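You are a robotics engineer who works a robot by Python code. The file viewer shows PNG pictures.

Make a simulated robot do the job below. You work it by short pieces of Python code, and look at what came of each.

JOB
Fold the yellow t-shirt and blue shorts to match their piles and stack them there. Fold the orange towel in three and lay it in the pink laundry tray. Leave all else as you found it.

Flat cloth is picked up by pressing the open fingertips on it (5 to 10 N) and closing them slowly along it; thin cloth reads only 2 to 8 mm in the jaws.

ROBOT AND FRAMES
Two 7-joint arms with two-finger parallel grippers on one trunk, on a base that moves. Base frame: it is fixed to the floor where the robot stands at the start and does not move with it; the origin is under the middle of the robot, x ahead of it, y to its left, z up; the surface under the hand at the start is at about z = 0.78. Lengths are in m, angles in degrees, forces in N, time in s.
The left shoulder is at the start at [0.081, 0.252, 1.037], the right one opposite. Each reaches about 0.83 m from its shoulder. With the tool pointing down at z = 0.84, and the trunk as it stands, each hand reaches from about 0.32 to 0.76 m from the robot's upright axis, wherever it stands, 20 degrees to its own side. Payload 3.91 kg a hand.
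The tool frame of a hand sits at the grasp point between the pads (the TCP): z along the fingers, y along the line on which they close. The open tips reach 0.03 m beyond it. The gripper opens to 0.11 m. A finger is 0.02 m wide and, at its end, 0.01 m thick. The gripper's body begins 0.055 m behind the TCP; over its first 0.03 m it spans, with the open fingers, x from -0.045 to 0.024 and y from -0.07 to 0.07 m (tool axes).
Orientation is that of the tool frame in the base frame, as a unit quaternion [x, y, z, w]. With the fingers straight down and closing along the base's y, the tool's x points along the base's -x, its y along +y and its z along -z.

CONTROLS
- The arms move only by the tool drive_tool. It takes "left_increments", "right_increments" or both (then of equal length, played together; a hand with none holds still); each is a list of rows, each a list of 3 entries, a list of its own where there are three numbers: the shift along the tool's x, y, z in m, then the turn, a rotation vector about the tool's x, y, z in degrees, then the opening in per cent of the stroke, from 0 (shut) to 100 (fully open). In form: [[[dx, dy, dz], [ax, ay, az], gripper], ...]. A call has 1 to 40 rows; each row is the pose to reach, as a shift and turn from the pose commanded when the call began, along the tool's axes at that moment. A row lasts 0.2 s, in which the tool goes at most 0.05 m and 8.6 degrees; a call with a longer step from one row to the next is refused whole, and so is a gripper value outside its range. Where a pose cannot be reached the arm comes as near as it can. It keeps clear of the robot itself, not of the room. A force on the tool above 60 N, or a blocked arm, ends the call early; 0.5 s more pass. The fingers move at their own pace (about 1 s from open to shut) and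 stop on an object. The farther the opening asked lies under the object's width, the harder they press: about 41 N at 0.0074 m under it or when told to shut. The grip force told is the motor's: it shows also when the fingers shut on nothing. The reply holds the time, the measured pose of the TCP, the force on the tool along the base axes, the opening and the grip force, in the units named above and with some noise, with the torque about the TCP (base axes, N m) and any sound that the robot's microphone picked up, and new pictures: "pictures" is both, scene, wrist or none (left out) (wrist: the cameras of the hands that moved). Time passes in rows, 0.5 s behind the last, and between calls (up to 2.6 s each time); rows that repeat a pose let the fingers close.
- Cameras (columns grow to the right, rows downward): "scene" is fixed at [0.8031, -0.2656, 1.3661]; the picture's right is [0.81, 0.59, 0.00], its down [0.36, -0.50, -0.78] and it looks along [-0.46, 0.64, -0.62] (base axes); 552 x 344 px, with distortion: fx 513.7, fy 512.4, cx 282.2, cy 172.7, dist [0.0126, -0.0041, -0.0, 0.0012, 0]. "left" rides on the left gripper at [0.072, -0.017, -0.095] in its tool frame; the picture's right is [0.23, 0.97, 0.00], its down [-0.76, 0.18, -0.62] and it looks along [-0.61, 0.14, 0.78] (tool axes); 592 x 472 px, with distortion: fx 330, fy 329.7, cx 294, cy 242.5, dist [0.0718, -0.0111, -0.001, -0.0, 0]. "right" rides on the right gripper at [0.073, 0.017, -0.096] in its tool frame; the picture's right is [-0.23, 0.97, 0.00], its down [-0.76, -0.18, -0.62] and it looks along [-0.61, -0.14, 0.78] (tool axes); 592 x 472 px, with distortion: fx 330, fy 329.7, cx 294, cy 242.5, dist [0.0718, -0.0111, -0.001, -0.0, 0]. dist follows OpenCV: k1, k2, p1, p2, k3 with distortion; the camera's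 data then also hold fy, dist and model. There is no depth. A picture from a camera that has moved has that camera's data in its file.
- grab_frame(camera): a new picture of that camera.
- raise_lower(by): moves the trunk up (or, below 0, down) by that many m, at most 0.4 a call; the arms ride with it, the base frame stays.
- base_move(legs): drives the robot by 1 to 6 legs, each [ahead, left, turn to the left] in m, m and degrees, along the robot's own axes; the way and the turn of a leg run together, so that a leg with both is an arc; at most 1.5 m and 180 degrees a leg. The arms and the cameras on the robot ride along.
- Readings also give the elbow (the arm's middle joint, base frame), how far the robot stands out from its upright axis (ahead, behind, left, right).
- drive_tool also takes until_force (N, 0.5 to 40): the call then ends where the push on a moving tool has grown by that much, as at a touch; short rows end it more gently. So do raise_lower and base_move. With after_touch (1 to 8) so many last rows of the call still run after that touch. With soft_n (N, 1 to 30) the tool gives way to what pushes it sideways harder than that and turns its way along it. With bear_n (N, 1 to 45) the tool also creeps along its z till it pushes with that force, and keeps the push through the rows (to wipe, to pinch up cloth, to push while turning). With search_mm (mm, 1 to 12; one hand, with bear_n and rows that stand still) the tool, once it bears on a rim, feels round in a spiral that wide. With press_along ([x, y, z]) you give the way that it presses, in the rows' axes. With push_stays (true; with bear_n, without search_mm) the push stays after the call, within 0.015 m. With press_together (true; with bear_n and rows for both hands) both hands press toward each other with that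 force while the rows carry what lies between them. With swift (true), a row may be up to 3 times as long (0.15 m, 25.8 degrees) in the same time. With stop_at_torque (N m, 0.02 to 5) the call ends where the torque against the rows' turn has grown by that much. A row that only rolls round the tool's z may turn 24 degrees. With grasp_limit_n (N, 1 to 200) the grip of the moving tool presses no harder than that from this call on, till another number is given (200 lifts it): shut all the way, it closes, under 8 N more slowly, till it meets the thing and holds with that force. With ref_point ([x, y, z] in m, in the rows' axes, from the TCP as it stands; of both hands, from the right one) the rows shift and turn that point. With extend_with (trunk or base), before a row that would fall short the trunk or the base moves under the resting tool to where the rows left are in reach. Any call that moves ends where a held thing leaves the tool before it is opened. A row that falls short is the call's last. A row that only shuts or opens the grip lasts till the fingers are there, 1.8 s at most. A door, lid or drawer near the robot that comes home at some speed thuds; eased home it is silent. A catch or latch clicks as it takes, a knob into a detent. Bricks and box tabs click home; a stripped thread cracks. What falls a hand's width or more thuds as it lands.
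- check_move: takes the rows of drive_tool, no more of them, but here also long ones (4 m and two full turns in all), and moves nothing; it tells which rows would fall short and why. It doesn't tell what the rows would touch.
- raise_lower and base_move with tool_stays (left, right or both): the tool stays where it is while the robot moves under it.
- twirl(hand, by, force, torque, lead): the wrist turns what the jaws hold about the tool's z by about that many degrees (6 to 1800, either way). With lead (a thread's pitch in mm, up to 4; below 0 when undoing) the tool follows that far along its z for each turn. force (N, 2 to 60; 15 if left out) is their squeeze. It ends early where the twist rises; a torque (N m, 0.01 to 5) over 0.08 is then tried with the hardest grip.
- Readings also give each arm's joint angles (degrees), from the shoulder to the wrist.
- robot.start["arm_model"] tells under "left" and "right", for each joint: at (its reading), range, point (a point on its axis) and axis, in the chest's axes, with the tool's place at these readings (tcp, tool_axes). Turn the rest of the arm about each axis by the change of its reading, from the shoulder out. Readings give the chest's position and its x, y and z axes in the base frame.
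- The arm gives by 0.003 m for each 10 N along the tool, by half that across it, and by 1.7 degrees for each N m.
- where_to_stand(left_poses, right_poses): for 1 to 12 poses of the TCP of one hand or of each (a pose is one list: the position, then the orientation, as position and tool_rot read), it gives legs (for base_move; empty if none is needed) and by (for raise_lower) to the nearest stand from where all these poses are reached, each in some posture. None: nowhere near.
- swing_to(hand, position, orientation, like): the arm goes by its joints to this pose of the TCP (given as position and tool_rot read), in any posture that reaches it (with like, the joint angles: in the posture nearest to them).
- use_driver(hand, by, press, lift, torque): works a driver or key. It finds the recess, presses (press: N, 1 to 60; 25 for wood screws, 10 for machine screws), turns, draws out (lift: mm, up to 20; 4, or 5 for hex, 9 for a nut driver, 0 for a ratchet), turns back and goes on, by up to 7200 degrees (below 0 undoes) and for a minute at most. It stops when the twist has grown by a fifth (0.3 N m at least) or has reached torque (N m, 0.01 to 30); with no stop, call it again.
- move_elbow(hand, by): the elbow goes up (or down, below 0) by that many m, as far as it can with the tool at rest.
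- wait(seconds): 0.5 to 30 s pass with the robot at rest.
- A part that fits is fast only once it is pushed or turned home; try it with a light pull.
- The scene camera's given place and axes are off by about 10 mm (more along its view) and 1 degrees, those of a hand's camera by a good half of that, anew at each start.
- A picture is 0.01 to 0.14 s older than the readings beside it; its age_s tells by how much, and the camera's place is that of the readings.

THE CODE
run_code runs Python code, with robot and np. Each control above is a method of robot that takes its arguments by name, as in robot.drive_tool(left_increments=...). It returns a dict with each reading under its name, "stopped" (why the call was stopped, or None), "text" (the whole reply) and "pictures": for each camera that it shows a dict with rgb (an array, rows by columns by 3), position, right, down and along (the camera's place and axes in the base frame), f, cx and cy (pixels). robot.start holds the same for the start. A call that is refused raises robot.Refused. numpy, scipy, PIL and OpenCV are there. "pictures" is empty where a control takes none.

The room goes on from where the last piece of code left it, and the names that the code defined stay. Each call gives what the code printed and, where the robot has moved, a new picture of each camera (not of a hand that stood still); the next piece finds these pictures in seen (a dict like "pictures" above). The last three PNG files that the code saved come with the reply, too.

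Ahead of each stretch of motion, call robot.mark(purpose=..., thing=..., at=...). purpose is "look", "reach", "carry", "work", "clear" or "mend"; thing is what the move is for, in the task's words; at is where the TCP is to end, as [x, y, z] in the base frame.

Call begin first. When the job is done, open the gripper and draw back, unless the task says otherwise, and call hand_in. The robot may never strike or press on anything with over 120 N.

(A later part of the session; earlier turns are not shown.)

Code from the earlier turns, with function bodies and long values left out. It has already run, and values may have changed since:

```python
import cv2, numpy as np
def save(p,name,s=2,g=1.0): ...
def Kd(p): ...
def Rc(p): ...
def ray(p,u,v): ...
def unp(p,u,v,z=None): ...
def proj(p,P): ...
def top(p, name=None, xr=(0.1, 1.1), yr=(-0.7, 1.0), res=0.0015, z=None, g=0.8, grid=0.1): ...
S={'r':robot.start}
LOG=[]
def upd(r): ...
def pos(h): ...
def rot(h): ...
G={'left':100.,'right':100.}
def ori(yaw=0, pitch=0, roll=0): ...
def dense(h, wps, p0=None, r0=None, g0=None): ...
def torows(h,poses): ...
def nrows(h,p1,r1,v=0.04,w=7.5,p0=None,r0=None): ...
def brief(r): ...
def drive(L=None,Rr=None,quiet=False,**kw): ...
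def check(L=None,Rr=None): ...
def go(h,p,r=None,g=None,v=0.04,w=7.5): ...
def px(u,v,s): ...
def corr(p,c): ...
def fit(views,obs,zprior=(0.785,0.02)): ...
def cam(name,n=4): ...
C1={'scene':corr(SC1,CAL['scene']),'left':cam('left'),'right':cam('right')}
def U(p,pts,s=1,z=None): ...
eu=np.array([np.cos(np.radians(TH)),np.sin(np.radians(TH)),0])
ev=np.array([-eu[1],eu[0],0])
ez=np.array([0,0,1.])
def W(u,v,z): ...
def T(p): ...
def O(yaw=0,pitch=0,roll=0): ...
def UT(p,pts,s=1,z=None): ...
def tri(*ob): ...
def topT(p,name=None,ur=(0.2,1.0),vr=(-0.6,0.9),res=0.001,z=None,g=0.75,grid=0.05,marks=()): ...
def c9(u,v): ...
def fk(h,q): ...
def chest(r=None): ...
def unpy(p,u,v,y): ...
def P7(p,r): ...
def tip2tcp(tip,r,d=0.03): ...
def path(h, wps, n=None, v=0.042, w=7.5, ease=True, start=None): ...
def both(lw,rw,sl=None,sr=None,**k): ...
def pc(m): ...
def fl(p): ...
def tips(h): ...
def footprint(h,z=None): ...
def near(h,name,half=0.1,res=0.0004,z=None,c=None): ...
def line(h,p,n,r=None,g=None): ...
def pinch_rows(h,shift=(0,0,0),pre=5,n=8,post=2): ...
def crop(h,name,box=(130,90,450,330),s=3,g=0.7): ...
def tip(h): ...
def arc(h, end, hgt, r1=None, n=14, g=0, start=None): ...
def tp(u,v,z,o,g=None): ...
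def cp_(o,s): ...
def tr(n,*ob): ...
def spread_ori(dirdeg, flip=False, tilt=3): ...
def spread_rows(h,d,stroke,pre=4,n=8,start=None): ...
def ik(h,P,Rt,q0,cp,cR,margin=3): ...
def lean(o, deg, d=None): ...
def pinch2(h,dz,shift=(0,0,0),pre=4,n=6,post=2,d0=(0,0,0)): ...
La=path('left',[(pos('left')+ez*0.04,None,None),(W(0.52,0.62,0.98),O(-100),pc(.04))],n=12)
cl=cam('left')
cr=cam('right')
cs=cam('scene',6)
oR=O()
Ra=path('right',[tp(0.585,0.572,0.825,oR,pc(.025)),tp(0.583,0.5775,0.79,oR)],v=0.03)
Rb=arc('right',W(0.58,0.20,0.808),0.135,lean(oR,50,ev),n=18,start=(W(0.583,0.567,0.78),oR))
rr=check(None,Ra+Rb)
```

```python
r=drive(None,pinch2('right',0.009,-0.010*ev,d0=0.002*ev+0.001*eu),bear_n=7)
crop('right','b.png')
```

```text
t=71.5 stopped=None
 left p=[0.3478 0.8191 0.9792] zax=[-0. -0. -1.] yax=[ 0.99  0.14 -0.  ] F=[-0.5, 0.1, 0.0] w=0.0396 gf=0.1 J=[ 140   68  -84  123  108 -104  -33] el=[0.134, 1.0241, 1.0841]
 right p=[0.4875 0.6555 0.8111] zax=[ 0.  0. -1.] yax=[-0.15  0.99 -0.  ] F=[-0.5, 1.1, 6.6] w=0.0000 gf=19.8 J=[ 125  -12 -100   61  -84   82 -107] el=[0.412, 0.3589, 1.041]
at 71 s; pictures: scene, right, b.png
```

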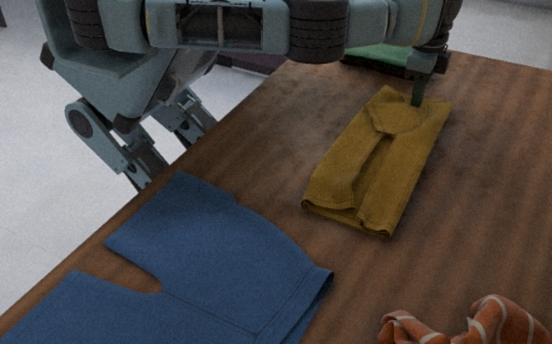

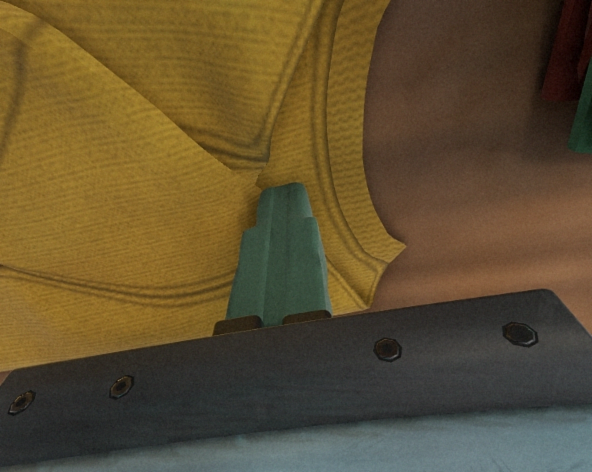

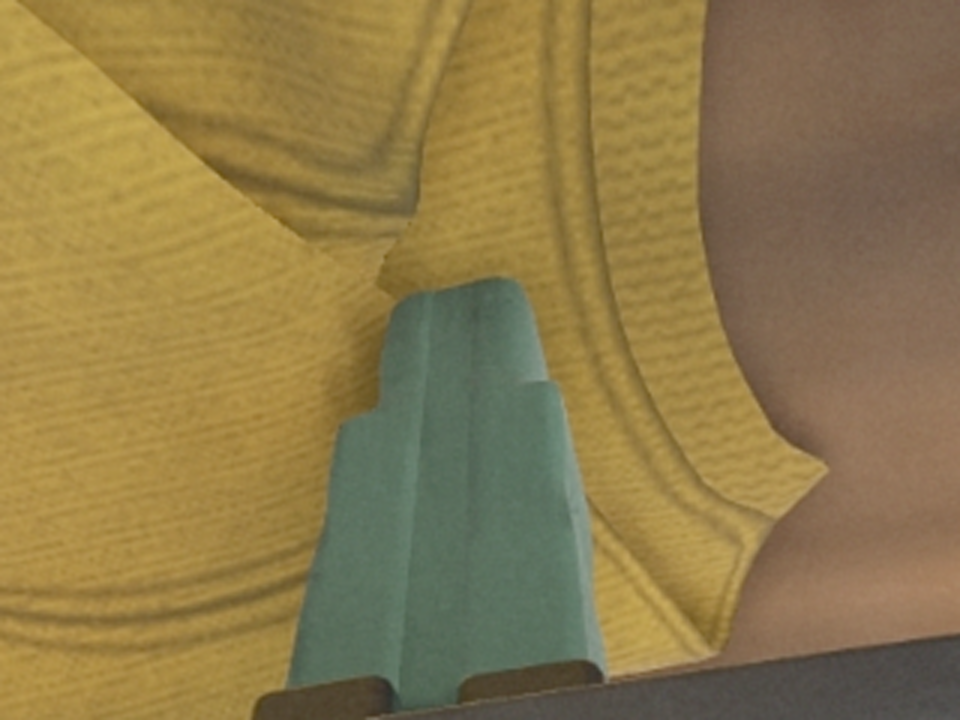

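```python
for l in LOG[-14:]:
    print(l.get('clock'),l.get('right_contact_force'),l.get('right_moment'),l.get('left_contact_force'),l.get('left_moment'))
near('right','b.png',0.07,0.0003,z=0.780);
```

```text
33.1 [0.0, -0.1, 0.9] [0.06, 0.06, 0.0] [-0.5, -0.3, 2.4] [0.11, 0.19, -0.02]
35.0 [0.5, -0.4, 0.0] [0.06, 0.06, 0.0] [-0.1, -0.3, -0.2] [0.04, -0.01, 0.0]
36.4 [0.4, -0.2, 0.0] [0.03, 0.05, 0.0] [0.0, -0.6, -0.2] [0.09, 0.0, 0.0]
43.5 [0.1, -0.1, 0.0] [0.02, 0.02, 0.0] [-0.2, -0.1, -0.2] [0.01, -0.03, 0.0]
44.9 [0.2, 0.0, 0.2] [0.0, 0.02, 0.0] [-0.2, -0.3, 0.1] [0.05, -0.02, 0.0]
48.0 [1.9, 0.0, 6.9] [0.01, -0.03, 0.02] [1.7, -0.3, 5.2] [0.04, -0.04, -0.02]
51.2 [0.9, -1.0, -0.5] [0.12, 0.1, 0.12] [-0.2, -0.3, 0.3] [0.02, 0.04, 0.02]
58.3 [0.1, 0.2, -0.3] [-0.01, 0.0, 0.0] [-0.2, -0.2, 0.0] [0.02, -0.02, 0.0]
59.5 [0.4, -0.2, 0.0] [0.02, 0.04, 0.01] [-0.1, 0.0, -0.1] [0.01, -0.02, 0.0]
62.2 [0.4, 0.1, 0.0] [-0.01, 0.05, 0.01] [0.9, 0.0, 1.2] [0.04, -0.03, 0.0]
65.5 [0.2, -0.4, -0.1] [0.06, 0.03, 0.0] [0.0, 0.2, 0.1] [-0.01, 0.01, -0.01]
67.1 [0.2, 0.1, 0.0] [-0.01, 0.03, 0.01] [-0.1, -0.2, 0.1] [0.03, -0.01, -0.01]
68.4 [0.2, -0.2, 0.0] [0.03, 0.03, 0.0] [-0.2, -0.4, 0.3] [0.06, -0.03, 0.0]
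71.5 [-0.5, 1.1, 6.6] [-0.05, 0.03, 0.01] [-0.5, 0.1, 0.0] [0.0, -0.06, 0.0]
at 71 s; pictures: b.png
```

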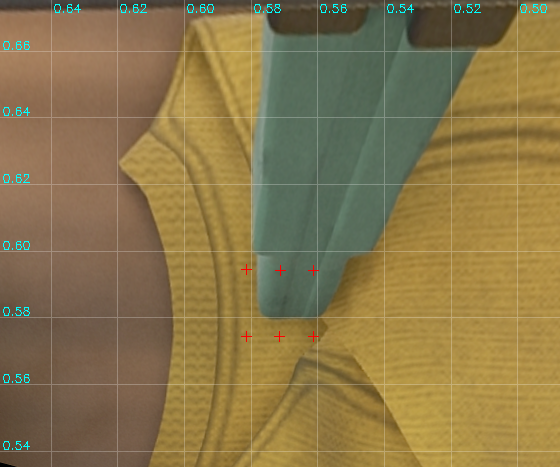

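```python
oR=lean(O(),-1.2,ev)   # outer (+v) finger a little lower
print(oR.apply([0,1,0]))
Ra=dense('right',[tp(0.582,0.573,0.795,oR,0)+(2,),tp(0.579,0.592,0.795,oR,pc(.023))+(3,),tp(0.579,0.592,0.784,oR,pc(.023))+(2,)])
robot.mark(purpose='mend',thing='yellow t-shirt, pinch the collar again',at=fl(Ra[-1][0]))
r=drive(None,Ra);m0=np.array(r['right_moment'])
r=drive(None,[(pos('right')-ez*0.003,oR,G['right'])]*6,bear_n=8);print(m0,r['right_moment'])
near('right','b.png',0.07,0.0003,z=0.780);
```

```text
[-0.15640016  0.98747172 -0.02094242]
t=73.4 stopped=None
 left p=[0.3483 0.819  0.979 ] zax=[-0. -0. -1.] yax=[ 0.99  0.14 -0.  ] F=[0.0, 0.2, -0.1] w=0.0396 gf=0.1 J=[ 140   68  -84  124  108 -104  -33] el=[0.134, 1.0241, 1.0841]
 right p=[0.4811 0.6691 0.8218] zax=[-0.   -0.02 -1.  ] yax=[-0.16  0.99 -0.02] F=[0.0, 0.0, 0.0] w=0.0225 gf=0.1 J=[ 119  -16  -88   56  -96   92 -108] el=[0.403, 0.3741, 1.0132]
t=74.9 stopped=None
 left p=[0.3478 0.8189 0.9791] zax=[-0. -0. -1.] yax=[ 0.99  0.14 -0.  ] F=[0.0, 0.2, -0.1] w=0.0396 gf=0.0 J=[ 140   68  -84  124  108 -104  -33] el=[0.134, 1.0241, 1.0841]
 right p=[0.4809 0.6692 0.8102] zax=[ 0.01 -0.02 -1.  ] yax=[-0.16  0.99 -0.02] F=[-0.5, -0.3, 6.9] w=0.0225 gf=0.1 J=[ 118  -16  -89   56  -97   90 -108] el=[0.4009, 0.3749, 1.007]
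[ 0.01 -0.01  0.01] [-0.14, -0.03, 0.0]
at 75 s; pictures: scene, right, b.png
```

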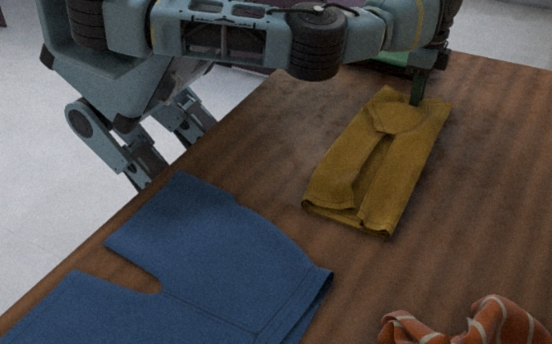

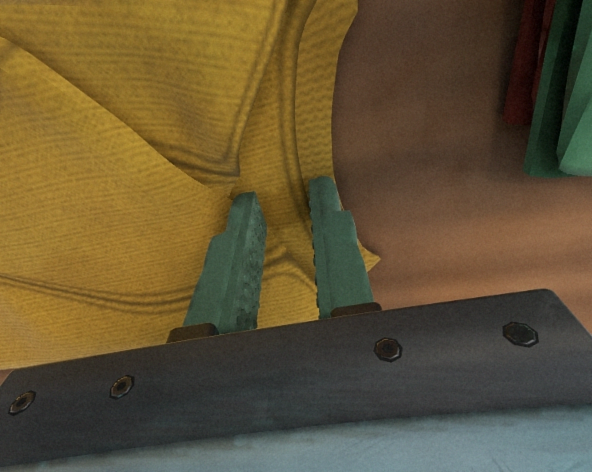

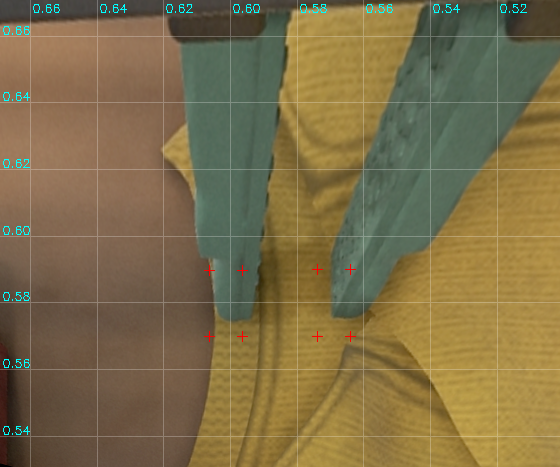

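```python
print(T(tip('right')),LOG[-2]['text'][:1500])
oR=lean(O(),-3,ev)
Ra=dense('right',[(pos('right')+ez*0.008,None,None,1),tp(0.58,0.594,0.788,oR)+(2,),tp(0.58,0.594,0.780,oR)+(2,)])
check(None,Ra);
```

```text
[0.57972878 0.58500474 0.78020888] clock: 73.4
left_position: [0.3483, 0.819, 0.979]
left_tool_rot: [0.657, 0.754, -0.001, 0.0]
left_contact_force: [0.0, 0.2, -0.1]
left_moment: [-0.02, 0.0, -0.01]
left_gripper_width: 0.0396
left_gripper_force: 0.1
left_joint angles: [139.9, 68.0, -83.6, 123.5, 107.5, -104.3, -32.9]
left_elbow: [0.134, 1.0241, 1.0841]
right_position: [0.4811, 0.6691, 0.8218]
right_tool_rot: [-0.079, 0.997, -0.01, -0.002]
right_contact_force: [0.0, 0.0, 0.0]
right_moment: [0.01, -0.01, 0.01]
right_gripper_width: 0.0225
right_gripper_force: 0.1
right_joint angles: [118.7, -15.6, -87.7, 56.5, -96.0, 91.5, -108.4]
right_elbow: [0.403, 0.3741, 1.0132]
right hand out of reach, approached as far as the arm can: row 5 (row 5: the arm would meet the robot's body; short by 0.006 m and 0.0 degrees)
right joints allow a turn about the tool's z of: [280.0, -50.0]
trunk travel left (down, up): [-0.3, 0.215]
robot x, y, heading: [-0.0092, 0.4482, 8.9]
stands out: [0.56, 0.32, 0.62, 0.32]
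chest position: [0.058, 0.4564, 1.0494]
chest axes: [[0.8229, 0.1269, -0.5538], [-0.1524, 0.9883, 0.0], [0.5474, 0.0844, 0.8326]]
right hand would fall short: row 2, 3, 4, 5 (row 2: the arm would meet the robot's body; short by 0.004 m and 1.0 degrees; no clear posture reaches the last pose from here; it does with the base 0.1 m ahead and 0.0 to the left; it does with the tool turned by [15.0, 2.0, 0.0] degrees about the base axes; with extend_with the robot looks for a place from which the rows are in reach)
at 75 s; pictures: scene
```

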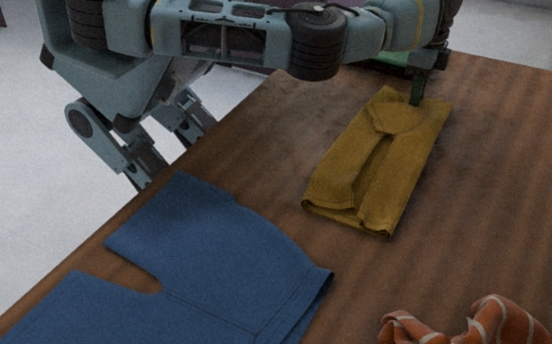

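```python
STD=set(robot.start.keys())
_b=brief
def brief(r):
    _b(r)
    for k in r:
        if k not in STD and 'joints allow' not in k: print('   !',k,':',r[k])
r=drive(None,line('right',pos('right')+ez*0.012,1),quiet=True)
r=upd(robot.base_move(legs=[[0.0,0.05,0.0]],tool_stays='right'));brief(r);print(T(tip('right')))
oR=lean(O(),-2,ev)
Ra=dense('right',[tp(0.579,0.593,0.790,oR)+(2,),tp(0.579,0.593,0.783,oR)+(1,)])
rr=check(None,Ra)
if 'every row' in rr['text']:
    m0=np.array(r['right_moment'])
    r=drive(None,Ra+[Ra[-1]]*5,bear_n=8);print(m0,r['right_moment'],T(tip('right')))
    near('right','b.png',0.07,0.0003,z=0.780);
```

```text
t=77.3 stopped=None
 left p=[0.3407 0.8686 0.979 ] zax=[-0. -0. -1.] yax=[ 0.99  0.14 -0.  ] F=[0.1, -0.3, 0.5] w=0.0396 gf=0.0 J=[ 140   68  -84  124  108 -104  -33] el=[0.126, 1.0741, 1.084]
 right p=[0.4808 0.6682 0.8189] zax=[ 0.01 -0.02 -1.  ] yax=[-0.16  0.99 -0.02] F=[-0.1, 0.2, -0.2] w=0.0225 gf=0.0 J=[ 118   -5  -88   70  -96   91 -105] el=[0.4199, 0.369, 1.0089]
[0.57949228 0.58427186 0.78890408]
every row is in reach
t=79.2 stopped=None
 left p=[0.3403 0.8687 0.9792] zax=[-0. -0. -1.] yax=[ 0.99  0.14 -0.  ] F=[0.2, -0.2, -0.3] w=0.0396 gf=0.0 J=[ 140   68  -84  124  108 -104  -33] el=[0.126, 1.0741, 1.084]
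 right p=[0.4792 0.6777 0.8092] zax=[ 0.01 -0.03 -1.  ] yax=[-0.16  0.99 -0.03] F=[-0.6, -1.5, 6.3] w=0.0225 gf=0.0 J=[ 118   -8  -89   67  -97   91 -105] el=[0.4141, 0.3829, 1.005]
   ! left_mean force : [0.29, -0.21, 0.11]
   ! right_mean force : [-0.78, -1.96, 10.65]
[-0.02 -0.01  0.  ] [-0.02, 0.0, 0.0] [0.57941479 0.59336232 0.77921787]
at 79 s; pictures: scene, right, left, b.png
```

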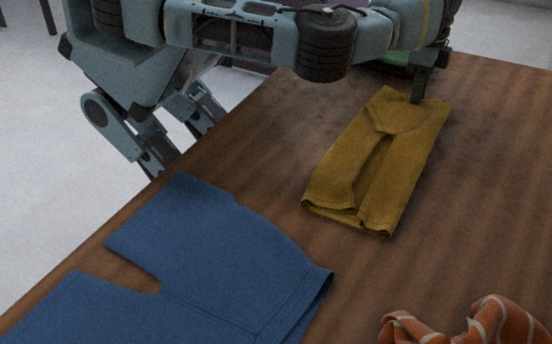

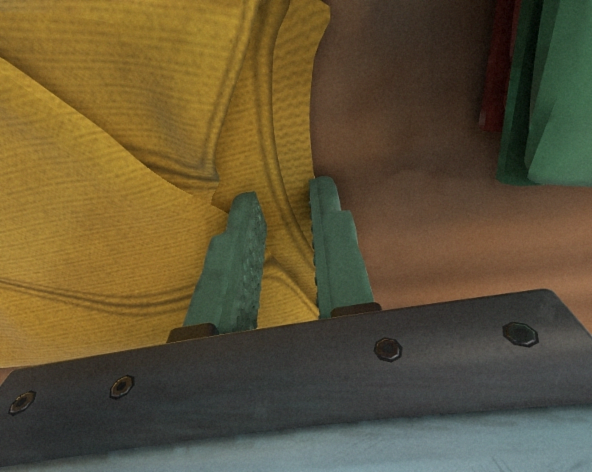

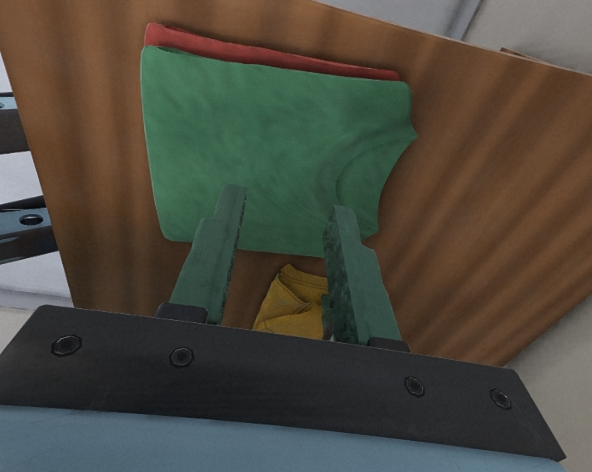

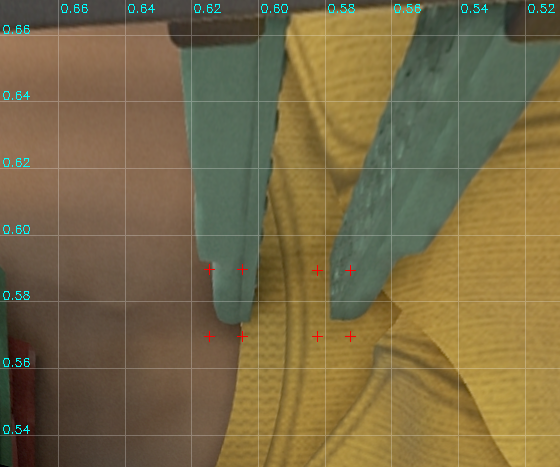

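```python
p=pos('right');g=G['right']
Ra=[(p,oR,g)]*1+[(p-0.009*ev*i/5,oR,g*(1-i/5)) for i in range(1,6)]+[(p-0.009*ev,oR,0)]*2
r=drive(None,Ra,bear_n=8)
crop('right','b.png')
```

```text
t=81.0 stopped=None
 left p=[0.3402 0.8689 0.9791] zax=[-0. -0. -1.] yax=[ 0.99  0.14 -0.  ] F=[-0.1, -0.1, -0.2] w=0.0396 gf=0.0 J=[ 140   68  -84  124  108 -104  -33] el=[0.126, 1.0741, 1.084]
 right p=[0.4802 0.6699 0.8083] zax=[ 0.01 -0.03 -1.  ] yax=[-0.16  0.99 -0.03] F=[-0.3, 2.0, 7.7] w=0.0005 gf=2.0 J=[ 118   -6  -89   70  -97   91 -105] el=[0.4182, 0.372, 1.0038]
   ! left_mean force : [-0.07, -0.14, -0.05]
   ! right_mean force : [-0.47, 1.95, 7.7]
at 81 s; pictures: scene, right, b.png
```

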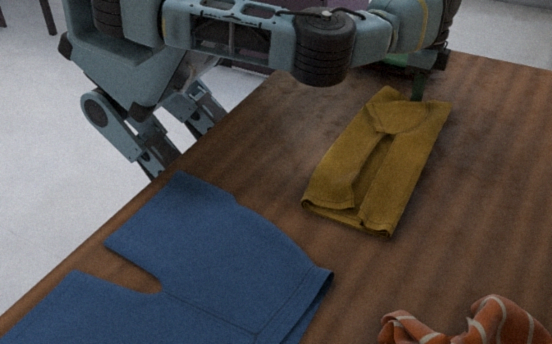

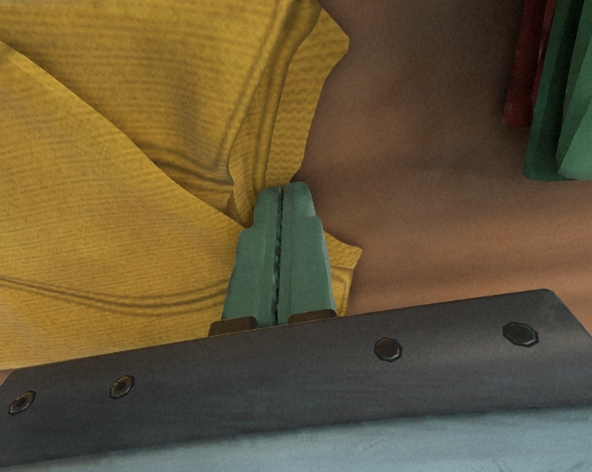

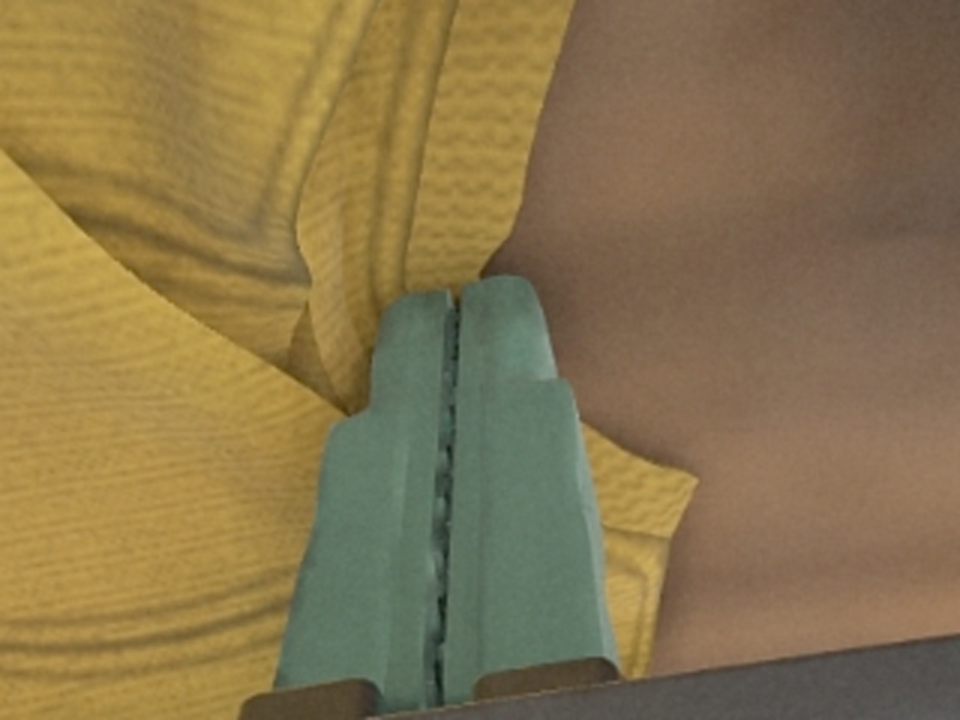

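```python
oR=lean(O(),-4,ev)
Ra=dense('right',[(pos('right')+ez*0.02,None,None,2),tp(0.579,0.572,0.806,oR,pc(.04))+(3,)])
r=drive(None,Ra)
crop('right','a.png',(130,30,450,330));near('right','b.png',0.07,0.0003,z=0.783);
save(cam('left')['rgb'][240:345,230:360],'c.png',7,0.7)
```

```text
t=82.3 stopped=None
 left p=[0.3407 0.8688 0.9791] zax=[-0. -0. -1.] yax=[ 0.99  0.14 -0.  ] F=[-0.2, -0.1, -0.1] w=0.0396 gf=0.1 J=[ 140   68  -84  123  108 -104  -33] el=[0.126, 1.0741, 1.084]
 right p=[0.482  0.6567 0.8324] zax=[ 0.01 -0.08 -1.  ] yax=[-0.16  0.98 -0.08] F=[-0.3, 0.0, -0.1] w=0.0396 gf=0.0 J=[ 120   -5  -88   70  -95   95 -105] el=[0.42, 0.369, 1.0199]
at 82 s; pictures: scene, right, a.png, b.png, c.png
```

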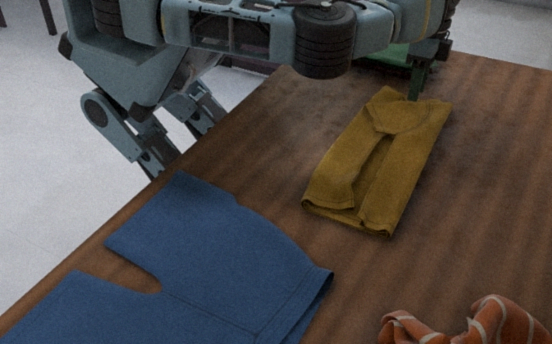

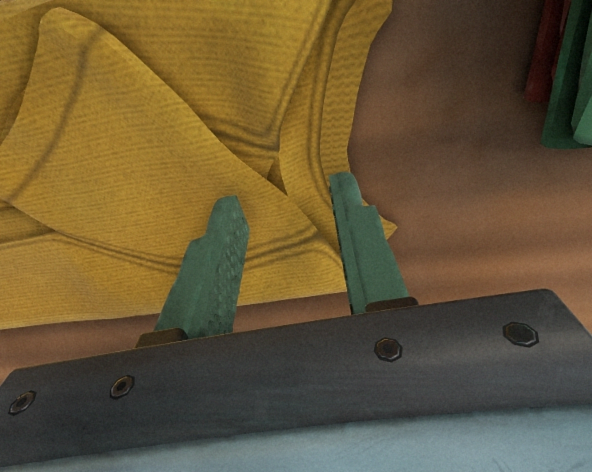

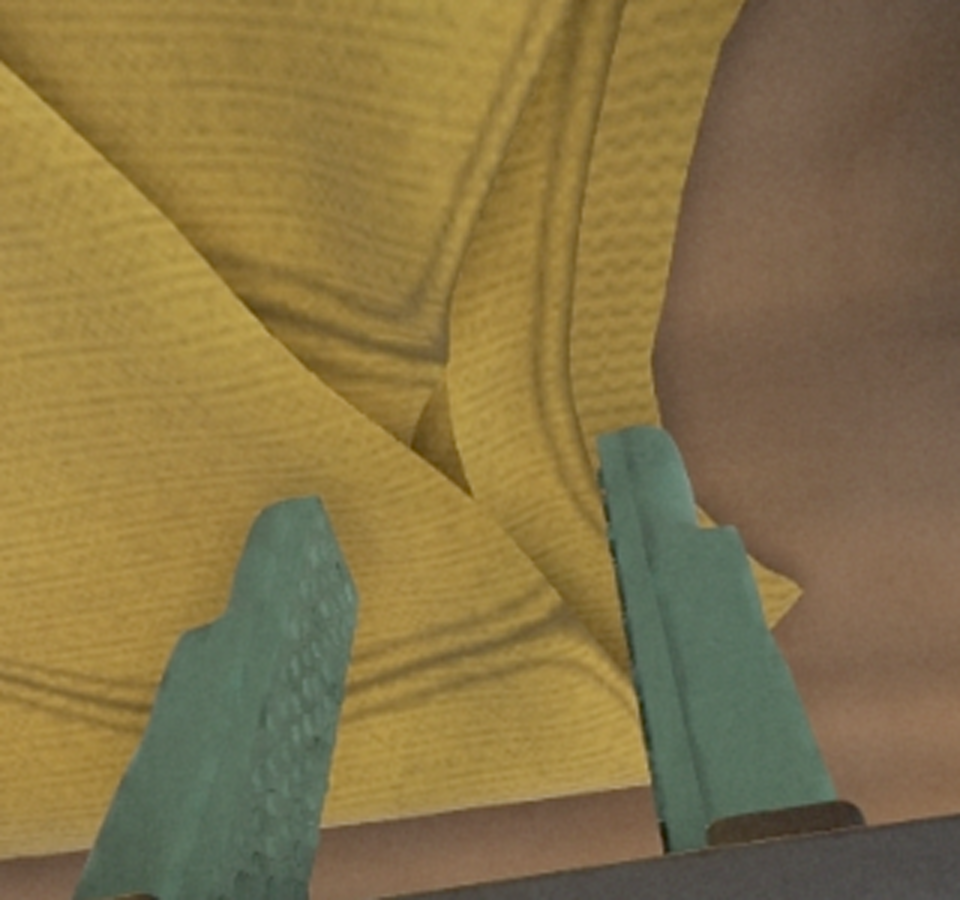

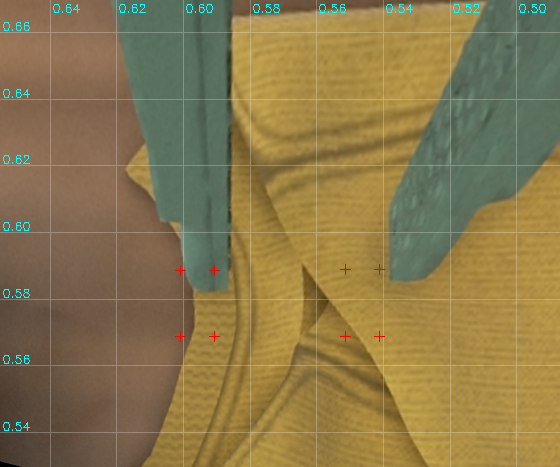

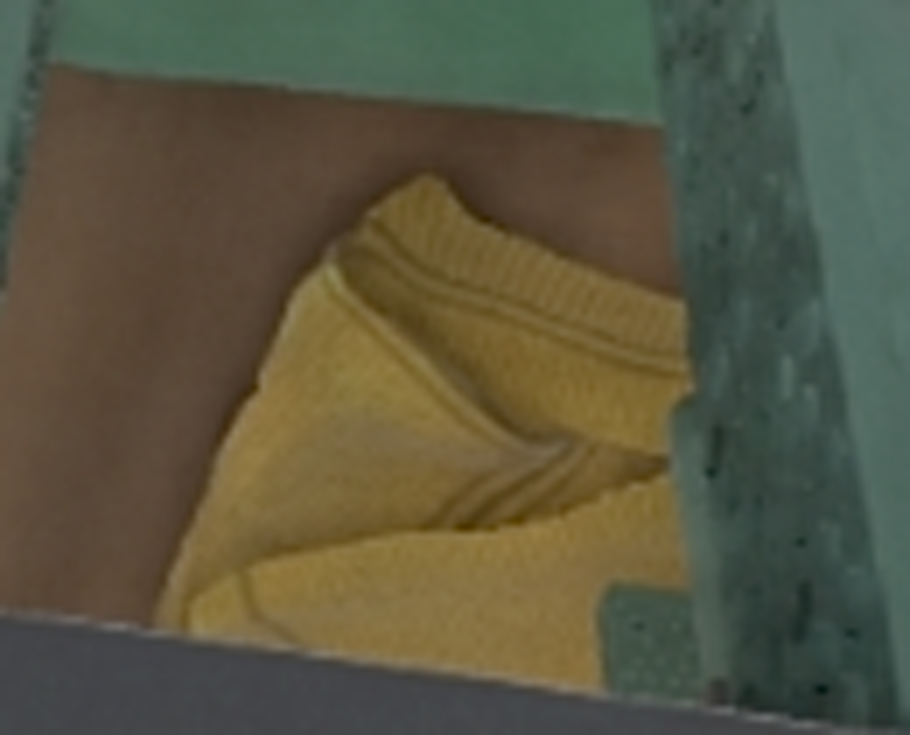

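```python
oR=lean(O(),-5.5,ev);m0=np.array(S['r']['right_moment'])
Ra=dense('right',[tp(0.578,0.573,0.786,oR)+(2,)])
r=drive(None,Ra+[Ra[-1]]*4,bear_n=8);print(m0,r['right_moment'],T(tip('right')))
def loadoff(h,m0,f0=(0,0,0)):
    F=np.array(S['r'][h+'_contact_force'])-np.array(f0);M=np.array(S['r'][h+'_moment'])-m0
    Ri=rot(h).inv();F=Ri.apply(F);M=Ri.apply(M)
    return (M[0]+0.03*F[1])/F[2]   # where the load acts along the tool's y
print(loadoff('right',m0))
crop('right','a.png',(130,30,450,330))
```

```text
t=83.7 stopped=None
 left p=[0.3403 0.8686 0.9791] zax=[-0. -0. -1.] yax=[ 0.99  0.14 -0.  ] F=[-0.2, -0.3, 0.1] w=0.0396 gf=0.1 J=[ 140   68  -84  124  108 -104  -33] el=[0.126, 1.0741, 1.084]
 right p=[0.4811 0.6584 0.811 ] zax=[ 0.02 -0.09 -1.  ] yax=[-0.15  0.98 -0.1 ] F=[0.3, -1.1, 8.2] w=0.0396 gf=0.1 J=[ 119   -6  -90   69  -96   94 -105] el=[0.418, 0.374, 1.0099]
   ! left_mean force : [-0.05, -0.28, 0.04]
   ! right_mean force : [-0.02, -1.25, 8.48]
[ 0.   -0.04  0.01] [0.05, 0.0, 0.01] [0.57818548 0.57214738 0.78113914]
0.014047648365223203
at 84 s; pictures: scene, right, a.png
```

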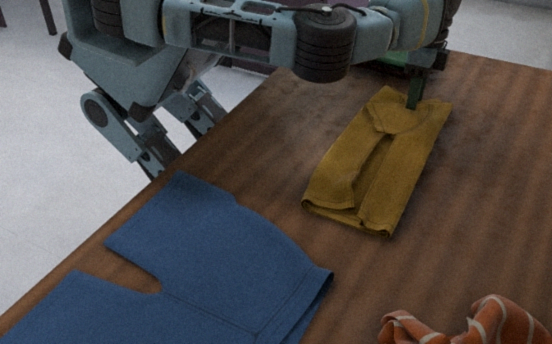

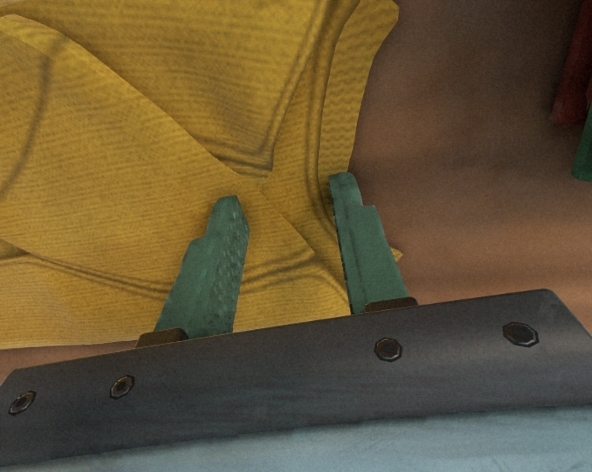

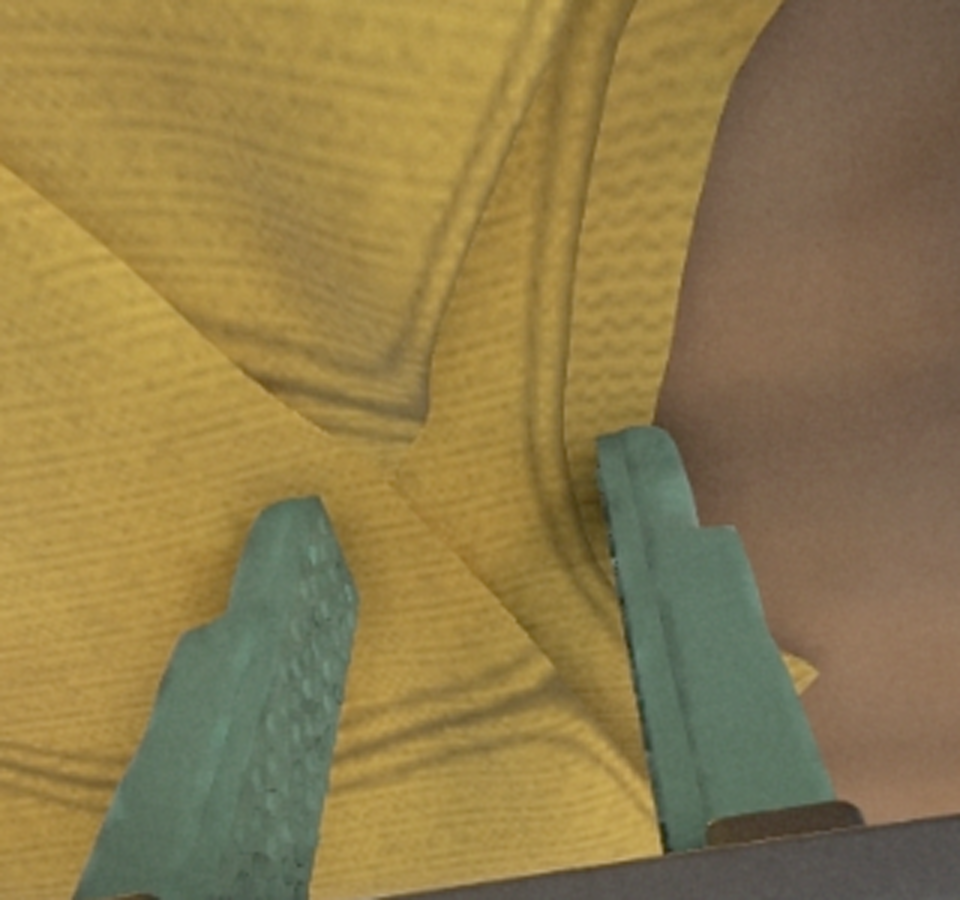

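```python
w0=S['r']['right_gripper_width'];o0=rot('right')
inner=pos('right')+o0.apply([0,-w0/2,0.03])
Ra=[]
for w in [w0,0.035,0.030,0.025,0.020,0.015,0.010,0.005,0,0,0]:
    th=min(9,np.degrees(np.arcsin(0.0043/(w+0.01))));o=lean(O(),-th,ev)
    Ra.append((inner-o.apply([0,-max(w,0.004)/2,0.03]),o,pc(w)))
r=drive(None,Ra,bear_n=8)
crop('right','a.png',(130,30,450,330))
```

```text
t=90.9 stopped=None
 left p=[0.3402 0.8689 0.9792] zax=[-0. -0. -1.] yax=[ 0.99  0.14 -0.  ] F=[-0.3, -0.4, 0.2] w=0.0396 gf=0.1 J=[ 140   68  -84  124  108 -104  -33] el=[0.126, 1.0741, 1.084]
 right p=[0.4834 0.6434 0.8107] zax=[ 0.03 -0.15 -0.99] yax=[-0.16  0.98 -0.15] F=[-1.4, 2.0, 8.2] w=0.0053 gf=6.7 J=[ 119   -5  -91   70  -96   96 -105] el=[0.4201, 0.369, 1.0132]
   ! left_mean force : [-0.26, -0.13, 0.11]
   ! right_mean force : [-1.4, 1.95, 8.1]
at 91 s; pictures: scene, right, a.png
```

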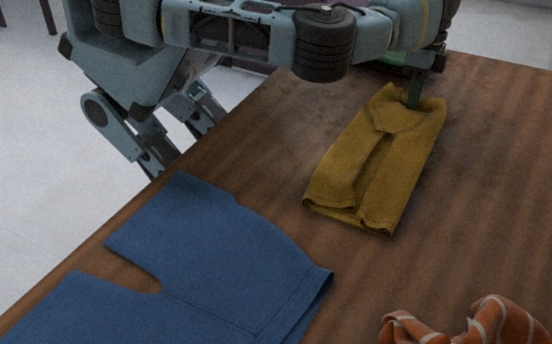

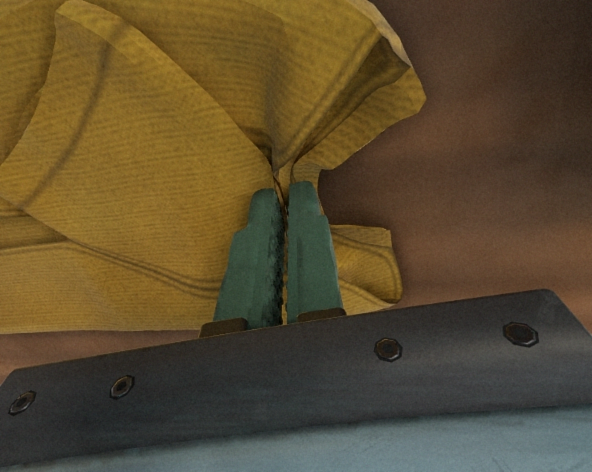

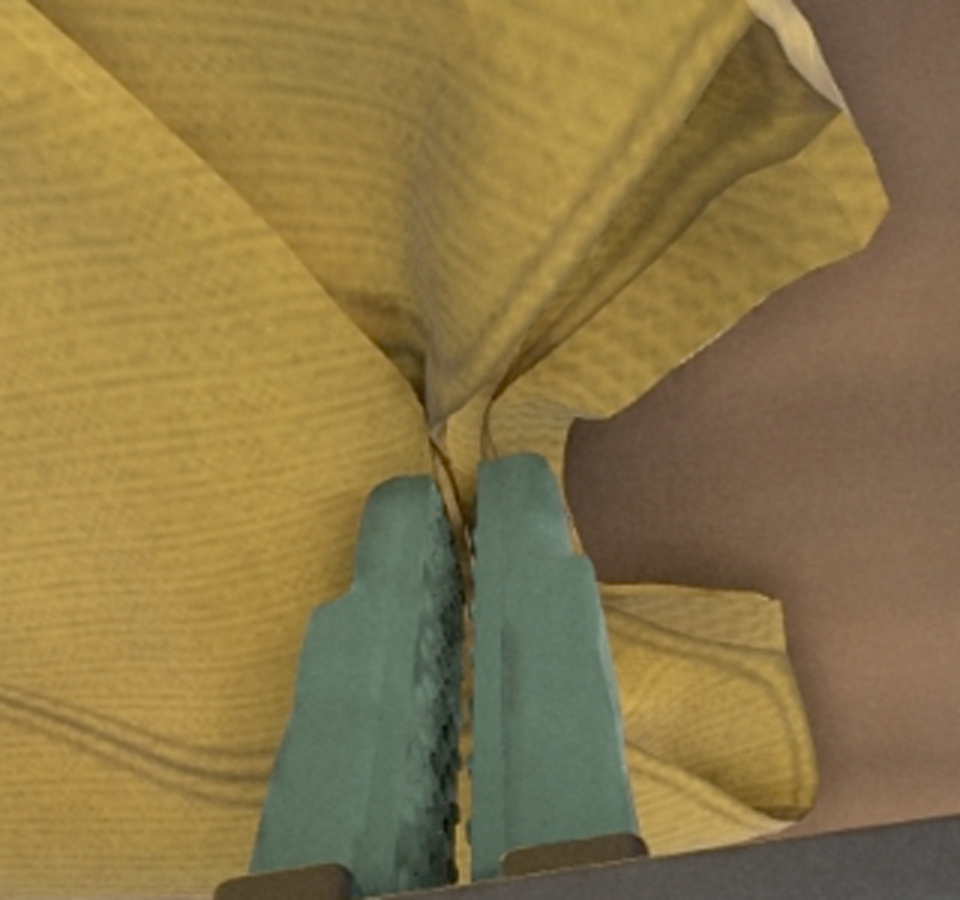

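```python
print(T(tip('right')))
Rb=arc('right',W(0.576,0.212,0.815),0.125,lean(O(),50,ev),n=20)
rr=check(None,Rb)
if 'every row' in rr['text']:
    robot.mark(purpose='work',thing='yellow t-shirt, fold in half',at=fl(Rb[-1][0]))
    r=drive(None,Rb)
    cs=cam('scene',6);save(cs['rgb'][90:280,260:480],'a.png',6,0.6)
    topT(cam('right'),'b.png',ur=(0.44,0.72),vr=(0.1,0.46),res=0.0004,grid=0.02,z=0.795);
```

```text
[0.57816275 0.555293   0.78104946]
every row is in reach
t=95.3 stopped=None
 left p=[0.3408 0.8687 0.9788] zax=[-0. -0. -1.] yax=[ 0.99  0.14 -0.  ] F=[0.0, 0.1, 0.1] w=0.0396 gf=0.1 J=[ 140   68  -84  124  108 -104  -33] el=[0.126, 1.0741, 1.084]
 right p=[0.5383 0.2752 0.8324] zax=[-0.12  0.75 -0.65] yax=[-0.1   0.64  0.76] F=[2.6, -0.9, -2.4] w=0.0030 gf=40.8 J=[  89   66  -59   94  -56   72 -164] el=[0.2871, -0.01, 0.9621]
at 96 s; pictures: scene, right, a.png, b.png
```

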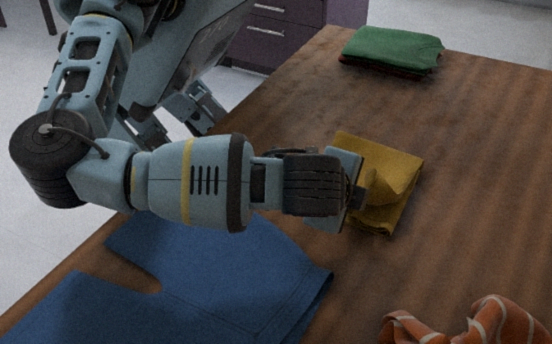

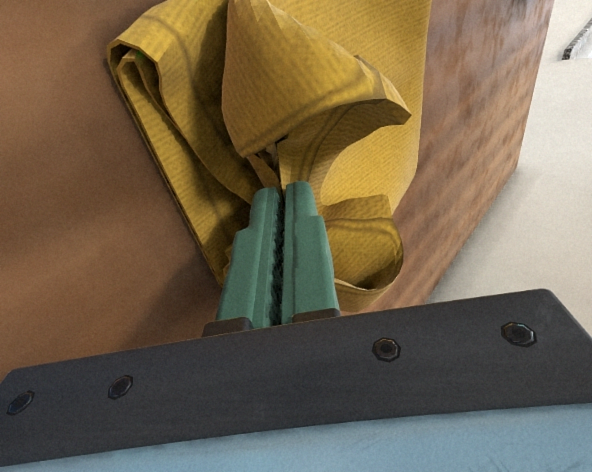

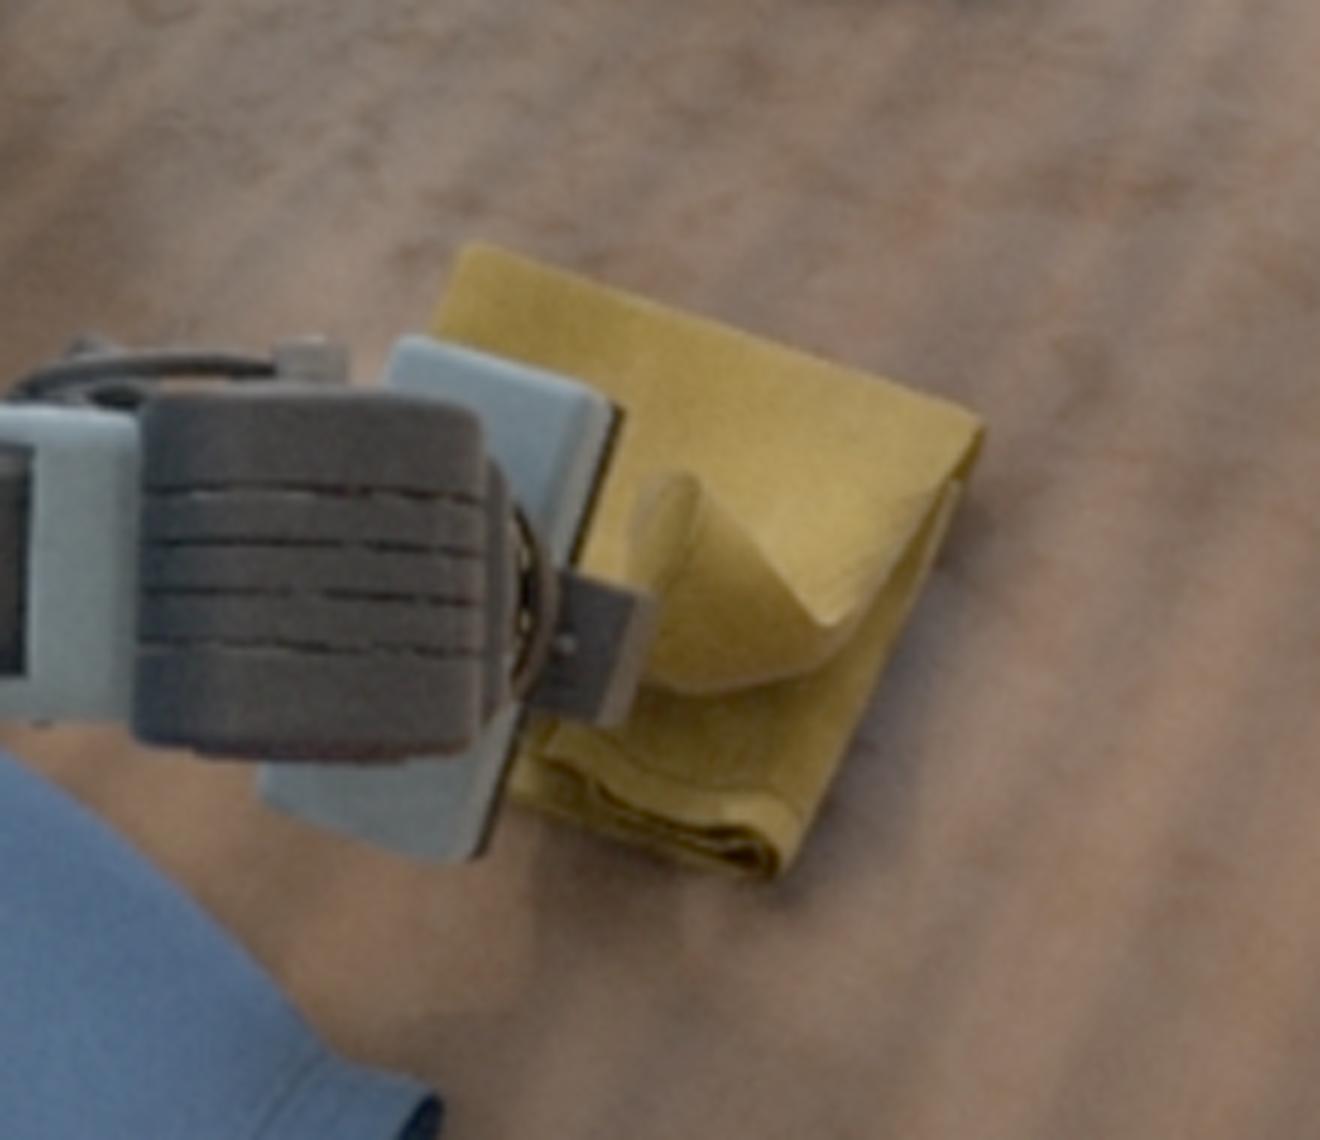

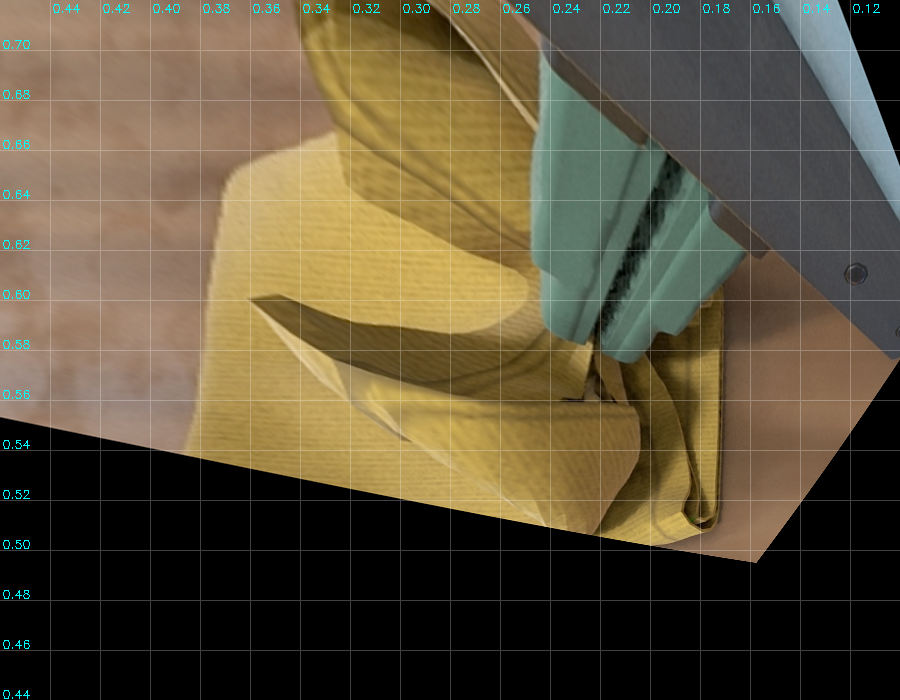

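```python
o=rot('right')
Ra=dense('right',[tp(0.576,0.208,0.812,o,0)+(1,),tp(0.576,0.208,0.814,o,pc(.018))+(3,),tp(0.576,0.15,0.825,lean(O(),45,ev),pc(.018))+(3,)])
Ra+=path('right',[tp(0.55,0.15,0.89,lean(O(),20,ev),pc(.01)),tp(0.50,0.26,0.92,O(),0)],start=Ra[-1])
rr=check(None,Ra)
if 'every row' in rr['text']:
    robot.mark(purpose='clear',thing='yellow t-shirt',at=fl(Ra[-1][0]))
    r=drive(None,Ra)
    cs=cam('scene',6);save(cs['rgb'][90:280,260:480],'a.png',6,0.6);cr=cam('right')
    topT(cr,'b.png',ur=(0.44,0.72),vr=(0.1,0.46),res=0.0004,grid=0.02,z=0.80);
```

```text
every row is in reach
t=99.6 stopped=None
 left p=[0.3408 0.8684 0.9789] zax=[-0. -0. -1.] yax=[ 0.99  0.14 -0.  ] F=[-0.2, 0.2, 0.0] w=0.0396 gf=0.1 J=[ 140   68  -84  124  107 -104  -33] el=[0.1259, 1.0741, 1.0851]
 right p=[0.4531 0.3349 0.9503] zax=[ 0. -0. -1.] yax=[-0.15  0.99 -0.  ] F=[0.1, -0.2, 0.3] w=0.0000 gf=31.4 J=[ 127   52  -75  120  -79  104 -110] el=[0.3649, 0.0509, 1.059]
at 100 s; pictures: scene, right, a.png, b.png
```

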